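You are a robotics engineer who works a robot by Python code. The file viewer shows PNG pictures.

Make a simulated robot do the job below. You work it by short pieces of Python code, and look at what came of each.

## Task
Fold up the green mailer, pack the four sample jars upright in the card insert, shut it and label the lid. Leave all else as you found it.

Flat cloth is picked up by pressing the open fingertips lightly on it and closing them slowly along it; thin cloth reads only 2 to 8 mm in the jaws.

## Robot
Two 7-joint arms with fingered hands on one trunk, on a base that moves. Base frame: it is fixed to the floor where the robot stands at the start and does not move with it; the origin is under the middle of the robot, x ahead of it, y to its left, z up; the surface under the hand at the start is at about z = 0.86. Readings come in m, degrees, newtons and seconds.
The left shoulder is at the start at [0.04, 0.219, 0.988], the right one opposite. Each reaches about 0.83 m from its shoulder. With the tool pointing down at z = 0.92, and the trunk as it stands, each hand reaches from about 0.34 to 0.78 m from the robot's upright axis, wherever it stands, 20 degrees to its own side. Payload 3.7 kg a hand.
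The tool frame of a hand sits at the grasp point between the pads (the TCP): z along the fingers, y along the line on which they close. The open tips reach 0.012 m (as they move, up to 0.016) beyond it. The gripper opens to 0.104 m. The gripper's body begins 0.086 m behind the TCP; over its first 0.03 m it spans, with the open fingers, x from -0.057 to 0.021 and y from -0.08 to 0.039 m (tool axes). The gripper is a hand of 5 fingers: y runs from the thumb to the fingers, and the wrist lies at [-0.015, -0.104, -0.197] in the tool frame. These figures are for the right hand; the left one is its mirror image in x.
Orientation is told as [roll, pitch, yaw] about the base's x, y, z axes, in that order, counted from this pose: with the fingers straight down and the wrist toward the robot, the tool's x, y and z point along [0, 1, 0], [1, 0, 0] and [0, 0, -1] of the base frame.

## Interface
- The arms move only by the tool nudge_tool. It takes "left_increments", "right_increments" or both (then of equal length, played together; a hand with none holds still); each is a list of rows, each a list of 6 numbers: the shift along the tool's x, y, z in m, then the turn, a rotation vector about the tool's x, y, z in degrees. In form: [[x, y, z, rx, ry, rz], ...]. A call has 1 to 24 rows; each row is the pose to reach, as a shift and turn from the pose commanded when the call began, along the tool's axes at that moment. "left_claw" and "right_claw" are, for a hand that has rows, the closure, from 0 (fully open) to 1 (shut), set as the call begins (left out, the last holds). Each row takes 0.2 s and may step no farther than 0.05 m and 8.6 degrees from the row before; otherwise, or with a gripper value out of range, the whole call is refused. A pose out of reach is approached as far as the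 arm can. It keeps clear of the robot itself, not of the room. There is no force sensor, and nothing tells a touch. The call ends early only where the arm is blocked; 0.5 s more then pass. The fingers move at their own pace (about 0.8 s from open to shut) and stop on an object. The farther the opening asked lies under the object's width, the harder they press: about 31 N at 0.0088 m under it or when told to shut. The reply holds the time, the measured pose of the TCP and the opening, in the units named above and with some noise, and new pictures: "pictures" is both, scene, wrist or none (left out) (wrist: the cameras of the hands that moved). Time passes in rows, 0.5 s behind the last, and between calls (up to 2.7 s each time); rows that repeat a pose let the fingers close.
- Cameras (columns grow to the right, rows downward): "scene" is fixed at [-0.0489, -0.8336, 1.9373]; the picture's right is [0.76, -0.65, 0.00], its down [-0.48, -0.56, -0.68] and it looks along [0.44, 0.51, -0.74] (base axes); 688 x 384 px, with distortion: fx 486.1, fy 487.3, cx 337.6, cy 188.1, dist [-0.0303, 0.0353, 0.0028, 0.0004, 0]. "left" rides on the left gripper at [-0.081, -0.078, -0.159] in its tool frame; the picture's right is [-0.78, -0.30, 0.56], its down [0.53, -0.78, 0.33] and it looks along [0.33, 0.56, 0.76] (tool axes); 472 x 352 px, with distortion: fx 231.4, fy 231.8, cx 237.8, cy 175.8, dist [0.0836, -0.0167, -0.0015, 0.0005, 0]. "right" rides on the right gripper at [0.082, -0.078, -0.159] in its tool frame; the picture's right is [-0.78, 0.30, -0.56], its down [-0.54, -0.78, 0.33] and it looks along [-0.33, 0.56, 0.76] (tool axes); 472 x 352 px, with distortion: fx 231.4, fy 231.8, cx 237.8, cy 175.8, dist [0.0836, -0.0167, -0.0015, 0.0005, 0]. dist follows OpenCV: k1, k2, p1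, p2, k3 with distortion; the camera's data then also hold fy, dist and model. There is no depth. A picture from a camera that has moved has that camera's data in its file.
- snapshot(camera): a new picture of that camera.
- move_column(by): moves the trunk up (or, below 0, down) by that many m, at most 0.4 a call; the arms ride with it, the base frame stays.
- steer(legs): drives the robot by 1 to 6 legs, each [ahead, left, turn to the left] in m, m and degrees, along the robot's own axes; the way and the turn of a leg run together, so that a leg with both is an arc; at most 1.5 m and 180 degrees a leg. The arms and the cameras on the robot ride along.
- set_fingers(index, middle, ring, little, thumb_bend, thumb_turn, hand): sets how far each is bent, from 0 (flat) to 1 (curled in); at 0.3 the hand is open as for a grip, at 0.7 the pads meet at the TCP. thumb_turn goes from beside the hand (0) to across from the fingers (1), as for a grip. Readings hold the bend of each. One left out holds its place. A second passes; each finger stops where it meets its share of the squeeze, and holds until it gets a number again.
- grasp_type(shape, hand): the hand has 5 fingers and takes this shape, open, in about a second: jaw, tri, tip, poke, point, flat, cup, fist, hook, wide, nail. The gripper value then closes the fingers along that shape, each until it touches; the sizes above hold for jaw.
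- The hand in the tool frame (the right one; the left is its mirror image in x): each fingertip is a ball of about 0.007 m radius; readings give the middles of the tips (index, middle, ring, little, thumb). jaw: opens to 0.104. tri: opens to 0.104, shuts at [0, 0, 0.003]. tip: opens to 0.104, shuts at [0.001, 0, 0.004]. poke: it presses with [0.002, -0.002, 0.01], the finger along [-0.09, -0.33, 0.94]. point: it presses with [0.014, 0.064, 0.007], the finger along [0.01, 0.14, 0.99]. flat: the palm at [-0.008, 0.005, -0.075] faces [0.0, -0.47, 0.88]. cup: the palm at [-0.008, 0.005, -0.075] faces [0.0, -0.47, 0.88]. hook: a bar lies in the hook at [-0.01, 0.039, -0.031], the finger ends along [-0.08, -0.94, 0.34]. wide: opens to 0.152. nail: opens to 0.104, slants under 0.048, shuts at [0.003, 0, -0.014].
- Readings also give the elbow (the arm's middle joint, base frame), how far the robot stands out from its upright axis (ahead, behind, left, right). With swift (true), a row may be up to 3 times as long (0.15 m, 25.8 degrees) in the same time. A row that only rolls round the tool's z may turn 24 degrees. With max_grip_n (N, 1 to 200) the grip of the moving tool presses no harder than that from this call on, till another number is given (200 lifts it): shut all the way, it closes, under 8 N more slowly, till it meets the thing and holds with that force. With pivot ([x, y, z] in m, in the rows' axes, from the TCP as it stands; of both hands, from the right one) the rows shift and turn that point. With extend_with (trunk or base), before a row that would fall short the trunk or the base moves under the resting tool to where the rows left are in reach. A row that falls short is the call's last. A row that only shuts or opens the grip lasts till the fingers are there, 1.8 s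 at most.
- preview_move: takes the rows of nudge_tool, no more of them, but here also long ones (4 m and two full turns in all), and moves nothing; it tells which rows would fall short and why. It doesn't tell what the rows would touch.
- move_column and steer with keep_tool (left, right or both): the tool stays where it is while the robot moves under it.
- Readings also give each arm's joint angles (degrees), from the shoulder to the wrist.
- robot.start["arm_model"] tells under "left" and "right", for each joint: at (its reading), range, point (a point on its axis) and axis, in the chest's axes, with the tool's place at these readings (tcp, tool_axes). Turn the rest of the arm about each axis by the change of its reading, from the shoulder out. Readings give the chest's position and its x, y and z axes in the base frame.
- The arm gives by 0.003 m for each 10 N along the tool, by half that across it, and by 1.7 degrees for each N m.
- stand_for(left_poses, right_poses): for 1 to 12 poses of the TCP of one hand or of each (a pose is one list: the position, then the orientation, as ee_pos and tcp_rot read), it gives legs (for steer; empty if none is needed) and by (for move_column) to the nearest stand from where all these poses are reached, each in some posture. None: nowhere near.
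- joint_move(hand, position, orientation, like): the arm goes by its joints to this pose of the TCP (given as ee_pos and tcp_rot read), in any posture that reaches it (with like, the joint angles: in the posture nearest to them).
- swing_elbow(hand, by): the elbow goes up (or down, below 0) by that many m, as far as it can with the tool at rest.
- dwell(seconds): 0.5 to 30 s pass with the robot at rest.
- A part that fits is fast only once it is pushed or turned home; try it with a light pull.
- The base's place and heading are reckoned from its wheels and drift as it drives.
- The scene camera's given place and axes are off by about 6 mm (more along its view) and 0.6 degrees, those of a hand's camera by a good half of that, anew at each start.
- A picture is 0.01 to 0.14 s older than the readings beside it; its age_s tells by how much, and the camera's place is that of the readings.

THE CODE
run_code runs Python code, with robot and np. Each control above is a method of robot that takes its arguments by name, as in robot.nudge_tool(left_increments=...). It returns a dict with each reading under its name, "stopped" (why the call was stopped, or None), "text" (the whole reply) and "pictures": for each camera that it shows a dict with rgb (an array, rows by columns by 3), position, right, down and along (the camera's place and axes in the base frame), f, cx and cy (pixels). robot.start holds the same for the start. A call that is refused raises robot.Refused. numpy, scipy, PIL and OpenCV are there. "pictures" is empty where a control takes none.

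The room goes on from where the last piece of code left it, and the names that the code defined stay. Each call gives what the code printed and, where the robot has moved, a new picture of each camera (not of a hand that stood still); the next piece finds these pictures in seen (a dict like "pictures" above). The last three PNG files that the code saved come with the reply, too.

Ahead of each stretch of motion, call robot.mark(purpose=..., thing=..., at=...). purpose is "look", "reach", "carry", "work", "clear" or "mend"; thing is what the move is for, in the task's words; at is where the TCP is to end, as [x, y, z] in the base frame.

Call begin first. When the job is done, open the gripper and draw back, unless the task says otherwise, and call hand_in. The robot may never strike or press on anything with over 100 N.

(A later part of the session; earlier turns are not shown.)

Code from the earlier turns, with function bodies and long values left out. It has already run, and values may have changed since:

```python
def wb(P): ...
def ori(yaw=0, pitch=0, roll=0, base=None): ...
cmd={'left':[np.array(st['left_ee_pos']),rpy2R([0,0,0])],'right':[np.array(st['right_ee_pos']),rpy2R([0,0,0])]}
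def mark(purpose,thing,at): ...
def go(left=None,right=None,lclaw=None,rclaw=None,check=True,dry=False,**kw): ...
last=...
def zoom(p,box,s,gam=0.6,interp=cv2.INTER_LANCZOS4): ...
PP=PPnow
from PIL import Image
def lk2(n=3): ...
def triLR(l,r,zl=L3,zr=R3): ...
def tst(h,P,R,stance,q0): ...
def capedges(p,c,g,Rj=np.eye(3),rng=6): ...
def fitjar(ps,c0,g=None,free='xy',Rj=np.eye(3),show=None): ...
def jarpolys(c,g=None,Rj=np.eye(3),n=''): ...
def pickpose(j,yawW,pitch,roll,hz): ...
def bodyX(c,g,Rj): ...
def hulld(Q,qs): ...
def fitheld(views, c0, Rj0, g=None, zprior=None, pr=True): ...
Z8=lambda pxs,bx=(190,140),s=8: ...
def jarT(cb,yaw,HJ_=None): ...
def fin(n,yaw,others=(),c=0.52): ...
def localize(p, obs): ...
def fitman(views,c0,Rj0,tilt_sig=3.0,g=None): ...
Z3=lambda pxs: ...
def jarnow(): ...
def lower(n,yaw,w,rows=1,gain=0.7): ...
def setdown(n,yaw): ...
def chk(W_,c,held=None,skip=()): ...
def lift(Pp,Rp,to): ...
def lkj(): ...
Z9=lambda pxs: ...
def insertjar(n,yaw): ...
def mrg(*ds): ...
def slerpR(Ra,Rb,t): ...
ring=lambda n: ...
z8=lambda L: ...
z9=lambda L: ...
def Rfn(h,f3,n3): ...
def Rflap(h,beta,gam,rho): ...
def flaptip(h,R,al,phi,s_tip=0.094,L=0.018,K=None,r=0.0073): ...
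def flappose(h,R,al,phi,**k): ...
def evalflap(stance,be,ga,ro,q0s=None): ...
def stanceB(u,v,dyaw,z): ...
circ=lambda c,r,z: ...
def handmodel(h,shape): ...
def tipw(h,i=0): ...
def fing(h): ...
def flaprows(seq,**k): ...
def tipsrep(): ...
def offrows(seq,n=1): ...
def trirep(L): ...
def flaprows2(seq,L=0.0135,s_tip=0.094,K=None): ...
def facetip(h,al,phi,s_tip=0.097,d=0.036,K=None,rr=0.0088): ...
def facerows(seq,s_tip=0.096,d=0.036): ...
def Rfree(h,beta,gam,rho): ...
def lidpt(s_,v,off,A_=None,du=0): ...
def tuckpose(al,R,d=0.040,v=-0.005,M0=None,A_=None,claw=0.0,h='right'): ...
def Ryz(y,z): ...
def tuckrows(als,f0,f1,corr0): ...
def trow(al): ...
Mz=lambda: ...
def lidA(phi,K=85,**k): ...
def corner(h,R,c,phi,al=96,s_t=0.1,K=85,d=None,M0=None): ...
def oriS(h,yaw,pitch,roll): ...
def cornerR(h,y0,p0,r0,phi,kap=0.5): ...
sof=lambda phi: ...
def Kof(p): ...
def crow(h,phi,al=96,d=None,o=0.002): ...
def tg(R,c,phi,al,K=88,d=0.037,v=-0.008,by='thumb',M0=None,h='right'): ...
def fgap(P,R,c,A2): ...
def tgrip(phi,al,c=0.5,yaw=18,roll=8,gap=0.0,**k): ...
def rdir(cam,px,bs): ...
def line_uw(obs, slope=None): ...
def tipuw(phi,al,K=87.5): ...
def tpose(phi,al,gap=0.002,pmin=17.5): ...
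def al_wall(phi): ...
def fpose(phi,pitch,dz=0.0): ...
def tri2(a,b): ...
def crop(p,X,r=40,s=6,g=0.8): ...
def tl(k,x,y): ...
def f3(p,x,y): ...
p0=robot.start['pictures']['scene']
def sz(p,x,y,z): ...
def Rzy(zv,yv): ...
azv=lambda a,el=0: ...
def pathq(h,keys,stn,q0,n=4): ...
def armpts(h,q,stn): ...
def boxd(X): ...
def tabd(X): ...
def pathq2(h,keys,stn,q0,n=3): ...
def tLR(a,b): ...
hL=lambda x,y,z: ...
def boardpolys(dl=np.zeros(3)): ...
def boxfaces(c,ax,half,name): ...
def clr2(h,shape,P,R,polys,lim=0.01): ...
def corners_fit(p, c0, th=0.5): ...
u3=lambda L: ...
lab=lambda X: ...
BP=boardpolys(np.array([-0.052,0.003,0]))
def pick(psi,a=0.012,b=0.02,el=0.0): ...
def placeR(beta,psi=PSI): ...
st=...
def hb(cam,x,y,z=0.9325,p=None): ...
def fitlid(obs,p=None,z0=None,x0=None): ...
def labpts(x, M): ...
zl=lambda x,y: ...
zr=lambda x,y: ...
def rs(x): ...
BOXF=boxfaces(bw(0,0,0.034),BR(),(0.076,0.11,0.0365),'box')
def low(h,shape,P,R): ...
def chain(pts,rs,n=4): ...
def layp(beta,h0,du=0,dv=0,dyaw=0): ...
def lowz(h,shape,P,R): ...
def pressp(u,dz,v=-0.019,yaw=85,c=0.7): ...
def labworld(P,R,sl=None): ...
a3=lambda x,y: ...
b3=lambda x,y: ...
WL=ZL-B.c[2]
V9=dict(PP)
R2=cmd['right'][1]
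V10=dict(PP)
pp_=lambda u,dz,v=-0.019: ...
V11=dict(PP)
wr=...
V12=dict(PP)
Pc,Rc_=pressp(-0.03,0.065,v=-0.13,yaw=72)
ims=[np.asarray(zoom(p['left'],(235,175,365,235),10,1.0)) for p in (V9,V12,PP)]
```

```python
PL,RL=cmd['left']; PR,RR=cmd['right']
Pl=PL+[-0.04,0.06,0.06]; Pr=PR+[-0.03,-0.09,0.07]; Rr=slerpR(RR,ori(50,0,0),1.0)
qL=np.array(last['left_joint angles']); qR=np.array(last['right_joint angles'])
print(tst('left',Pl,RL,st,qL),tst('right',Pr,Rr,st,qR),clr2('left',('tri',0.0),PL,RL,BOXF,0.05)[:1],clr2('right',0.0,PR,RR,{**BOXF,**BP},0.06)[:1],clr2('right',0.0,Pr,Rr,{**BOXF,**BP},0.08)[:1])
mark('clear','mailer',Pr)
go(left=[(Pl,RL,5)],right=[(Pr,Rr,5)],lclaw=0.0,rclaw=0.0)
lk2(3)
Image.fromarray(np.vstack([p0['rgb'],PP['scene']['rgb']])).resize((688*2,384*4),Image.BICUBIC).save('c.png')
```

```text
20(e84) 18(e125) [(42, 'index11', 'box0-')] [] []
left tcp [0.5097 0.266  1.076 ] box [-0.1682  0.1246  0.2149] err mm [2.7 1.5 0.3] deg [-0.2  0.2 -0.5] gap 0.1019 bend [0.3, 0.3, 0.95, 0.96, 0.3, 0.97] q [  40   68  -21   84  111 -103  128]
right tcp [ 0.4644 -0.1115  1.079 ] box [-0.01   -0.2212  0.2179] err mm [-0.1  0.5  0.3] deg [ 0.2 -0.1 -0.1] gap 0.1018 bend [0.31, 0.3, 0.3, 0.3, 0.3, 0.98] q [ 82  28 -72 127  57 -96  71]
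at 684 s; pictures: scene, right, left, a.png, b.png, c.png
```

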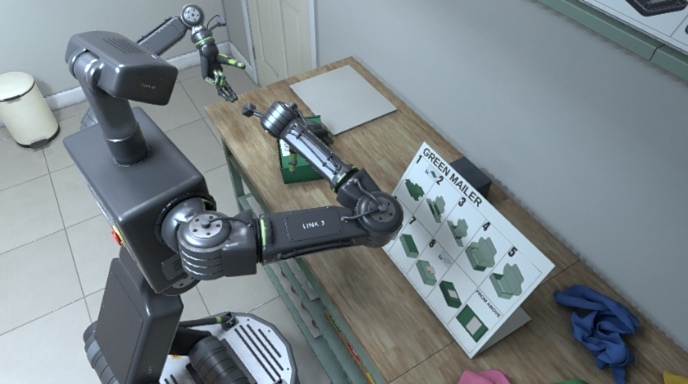

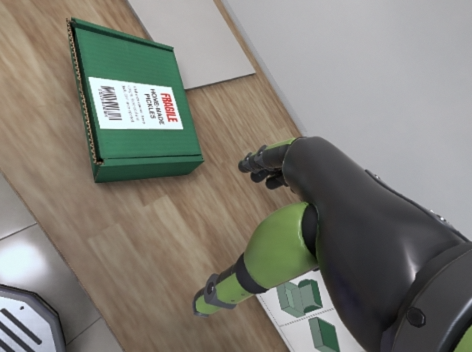

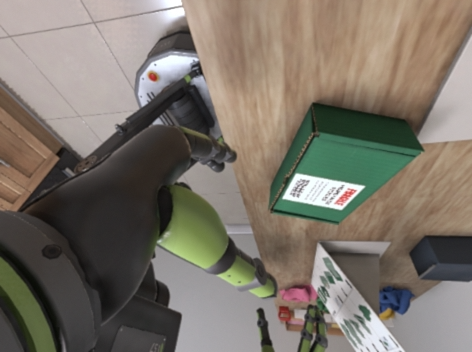

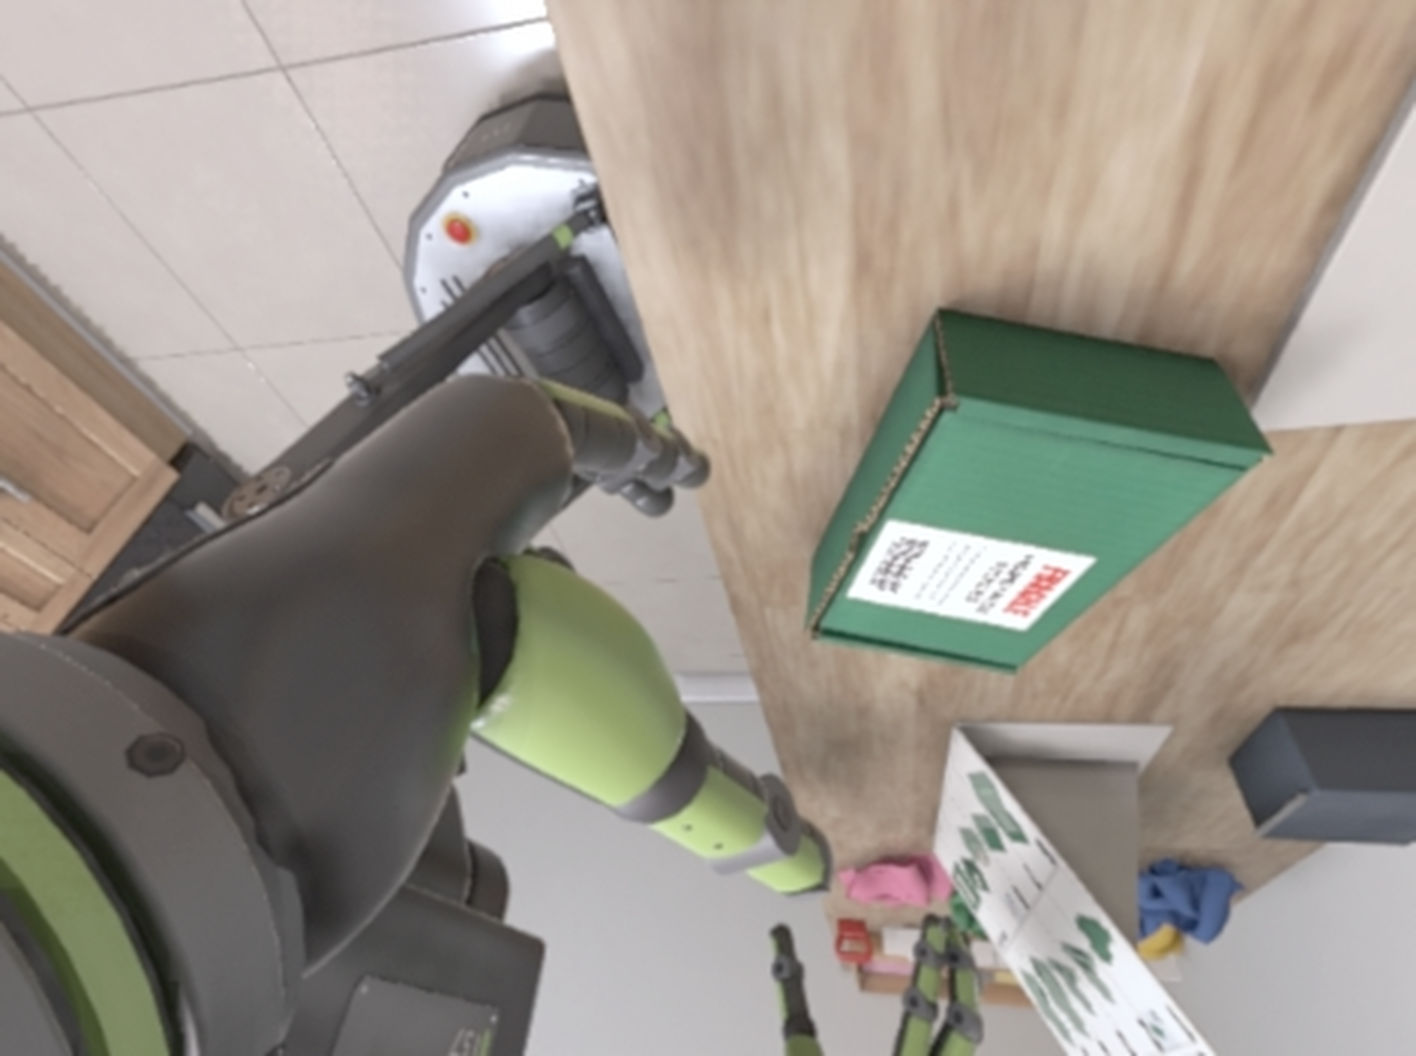

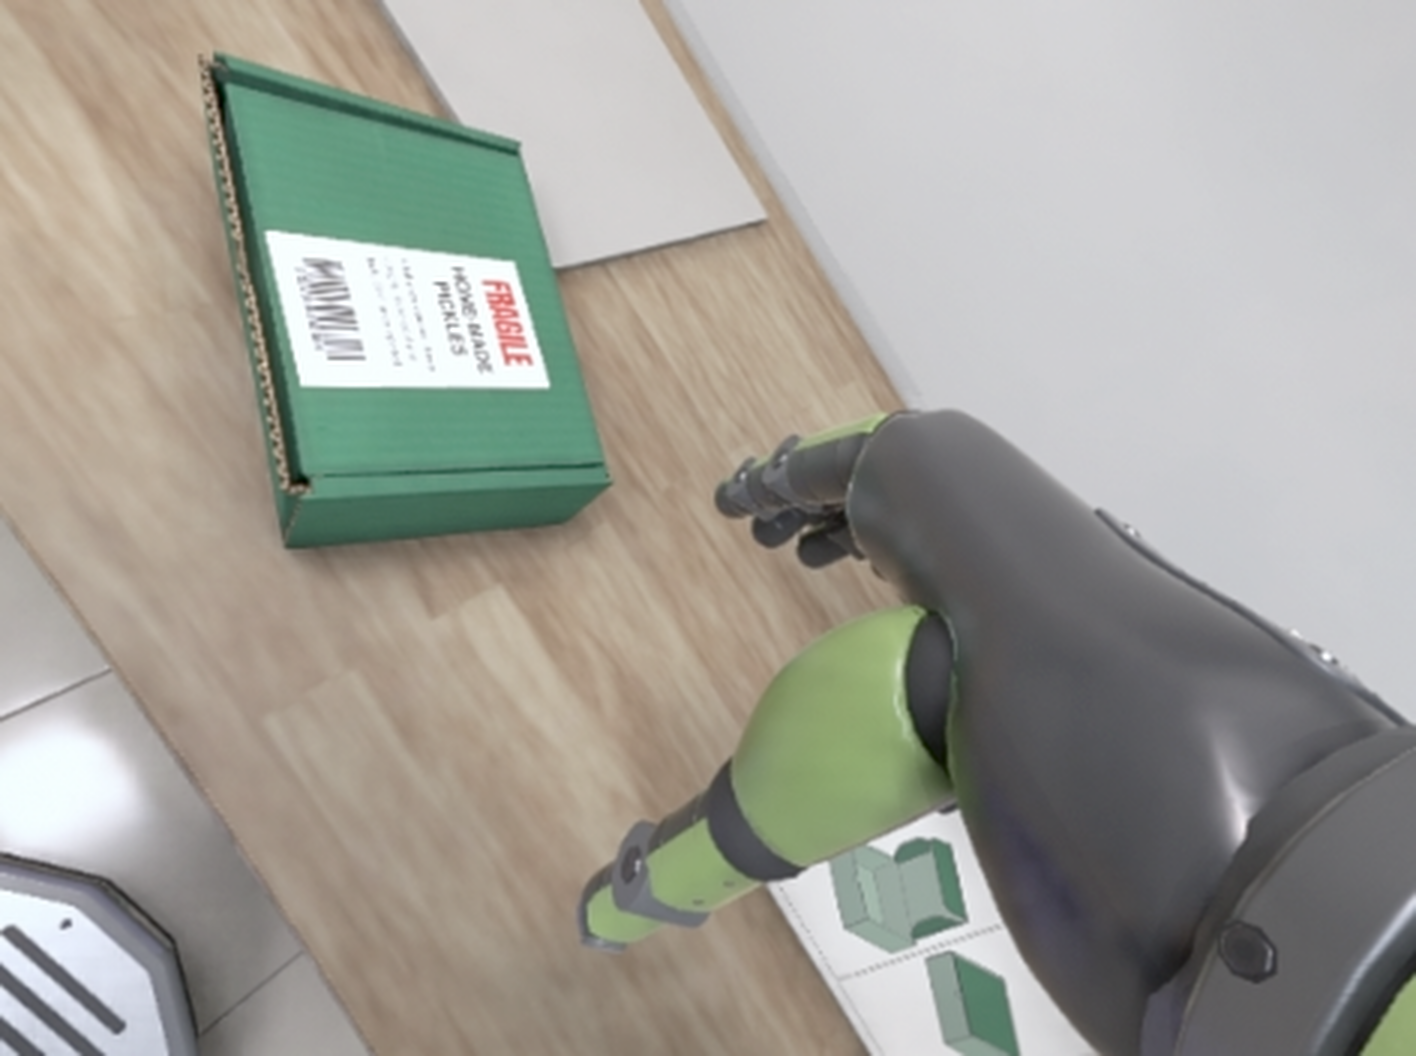

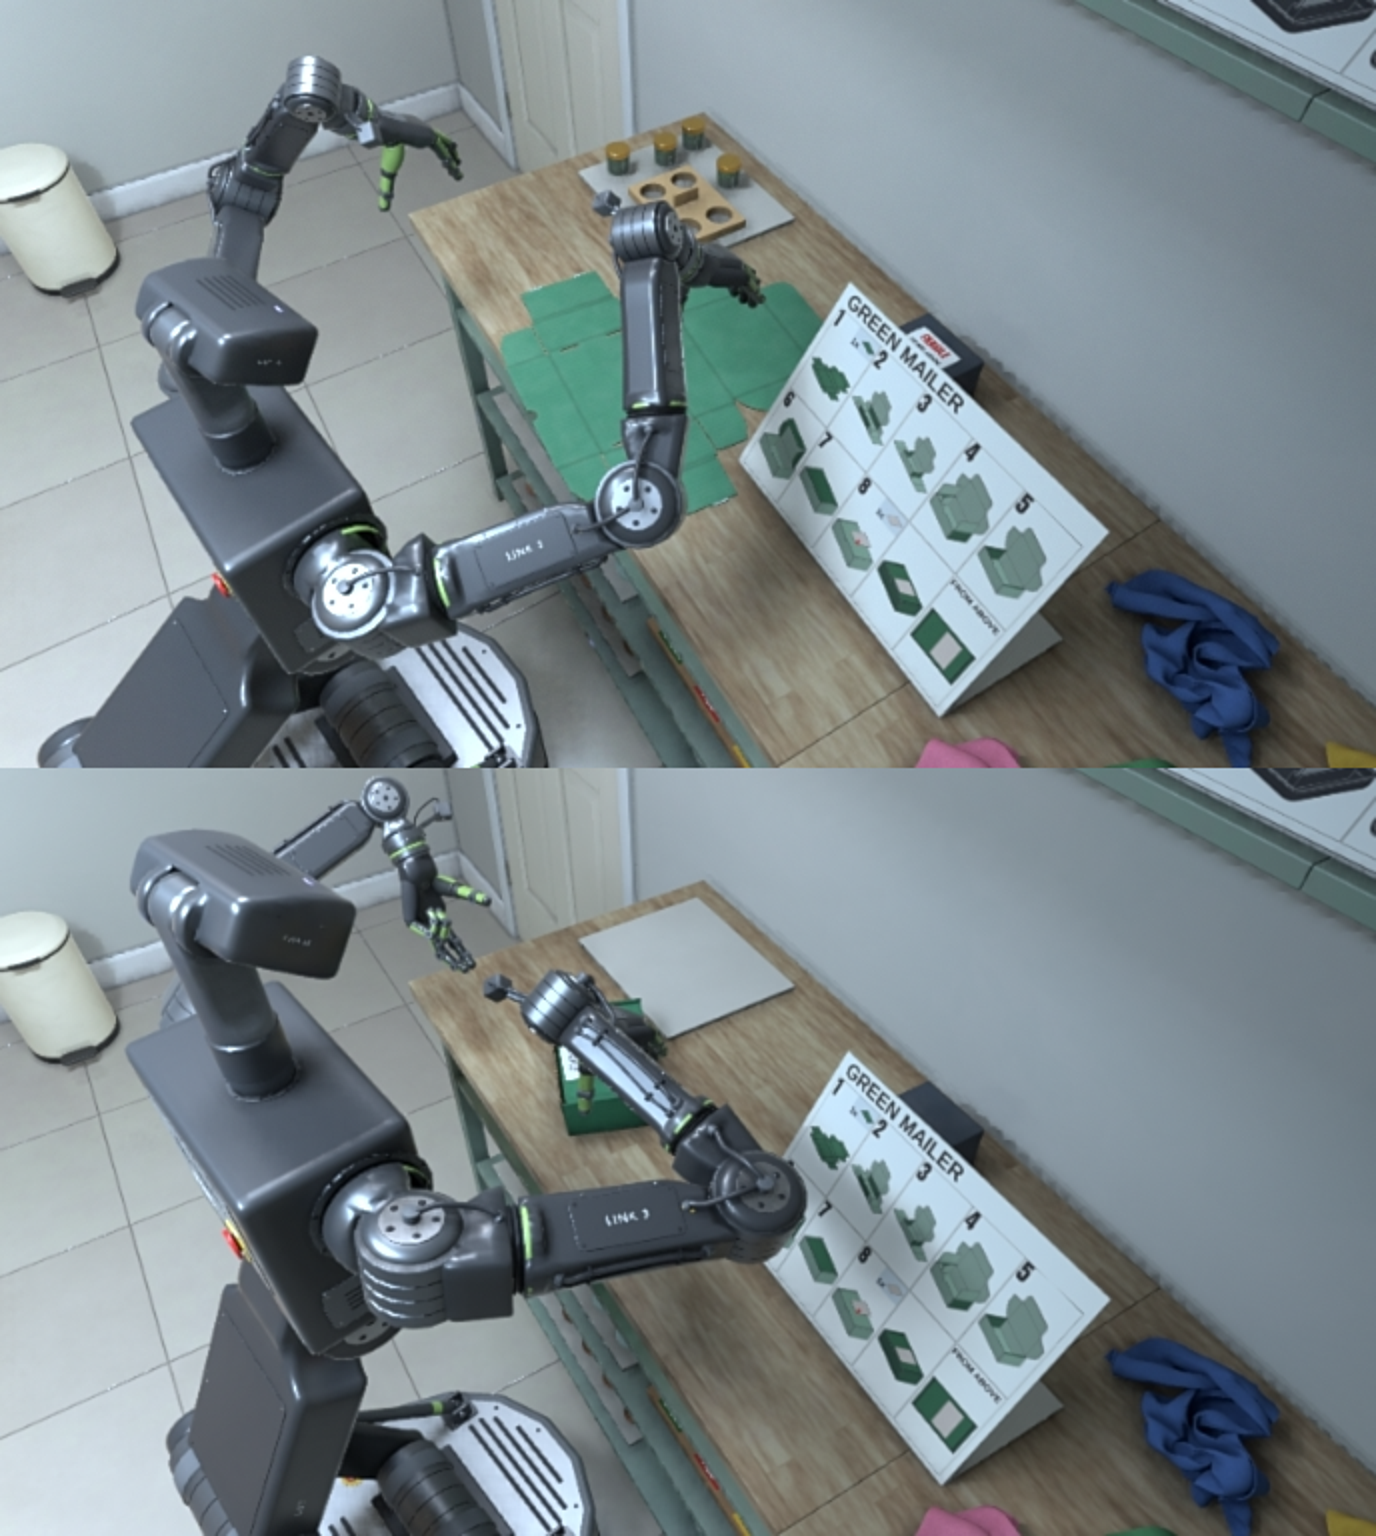

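```python
for n,a,b in (('label near-left',(888,520),(266,231)),('label near-right',(846,595),(301,386)),('label far-right',(1028,630),(550,388)),('label far-left',(1097,559),(515,262)),('left wall back top',(1270,452),(521,143)),('right wall back top',(1016,671),(611,483))):
    r_=triLR(a,b); print(n,wb(r_[0]).round(4),r_[1])
```

```text
label near-left [-0.0656  0.021   0.0638] [0.3, 0.3]
label near-right [-0.0636 -0.0553  0.0635] [0.0, 0.0]
label far-right [ 0.0521 -0.0515  0.0679] [1.3, 1.3]
label far-left [0.0493 0.025  0.0682] [0.2, 0.2]
left wall back top [0.0742 0.1117 0.0659] [0.5, 0.5]
right wall back top [ 0.0753 -0.107   0.0647] [0.8, 0.8]
at 684 s; pictures: none, as the robot has not moved
```

Request:
hand_in()

```text
Handed in.
```

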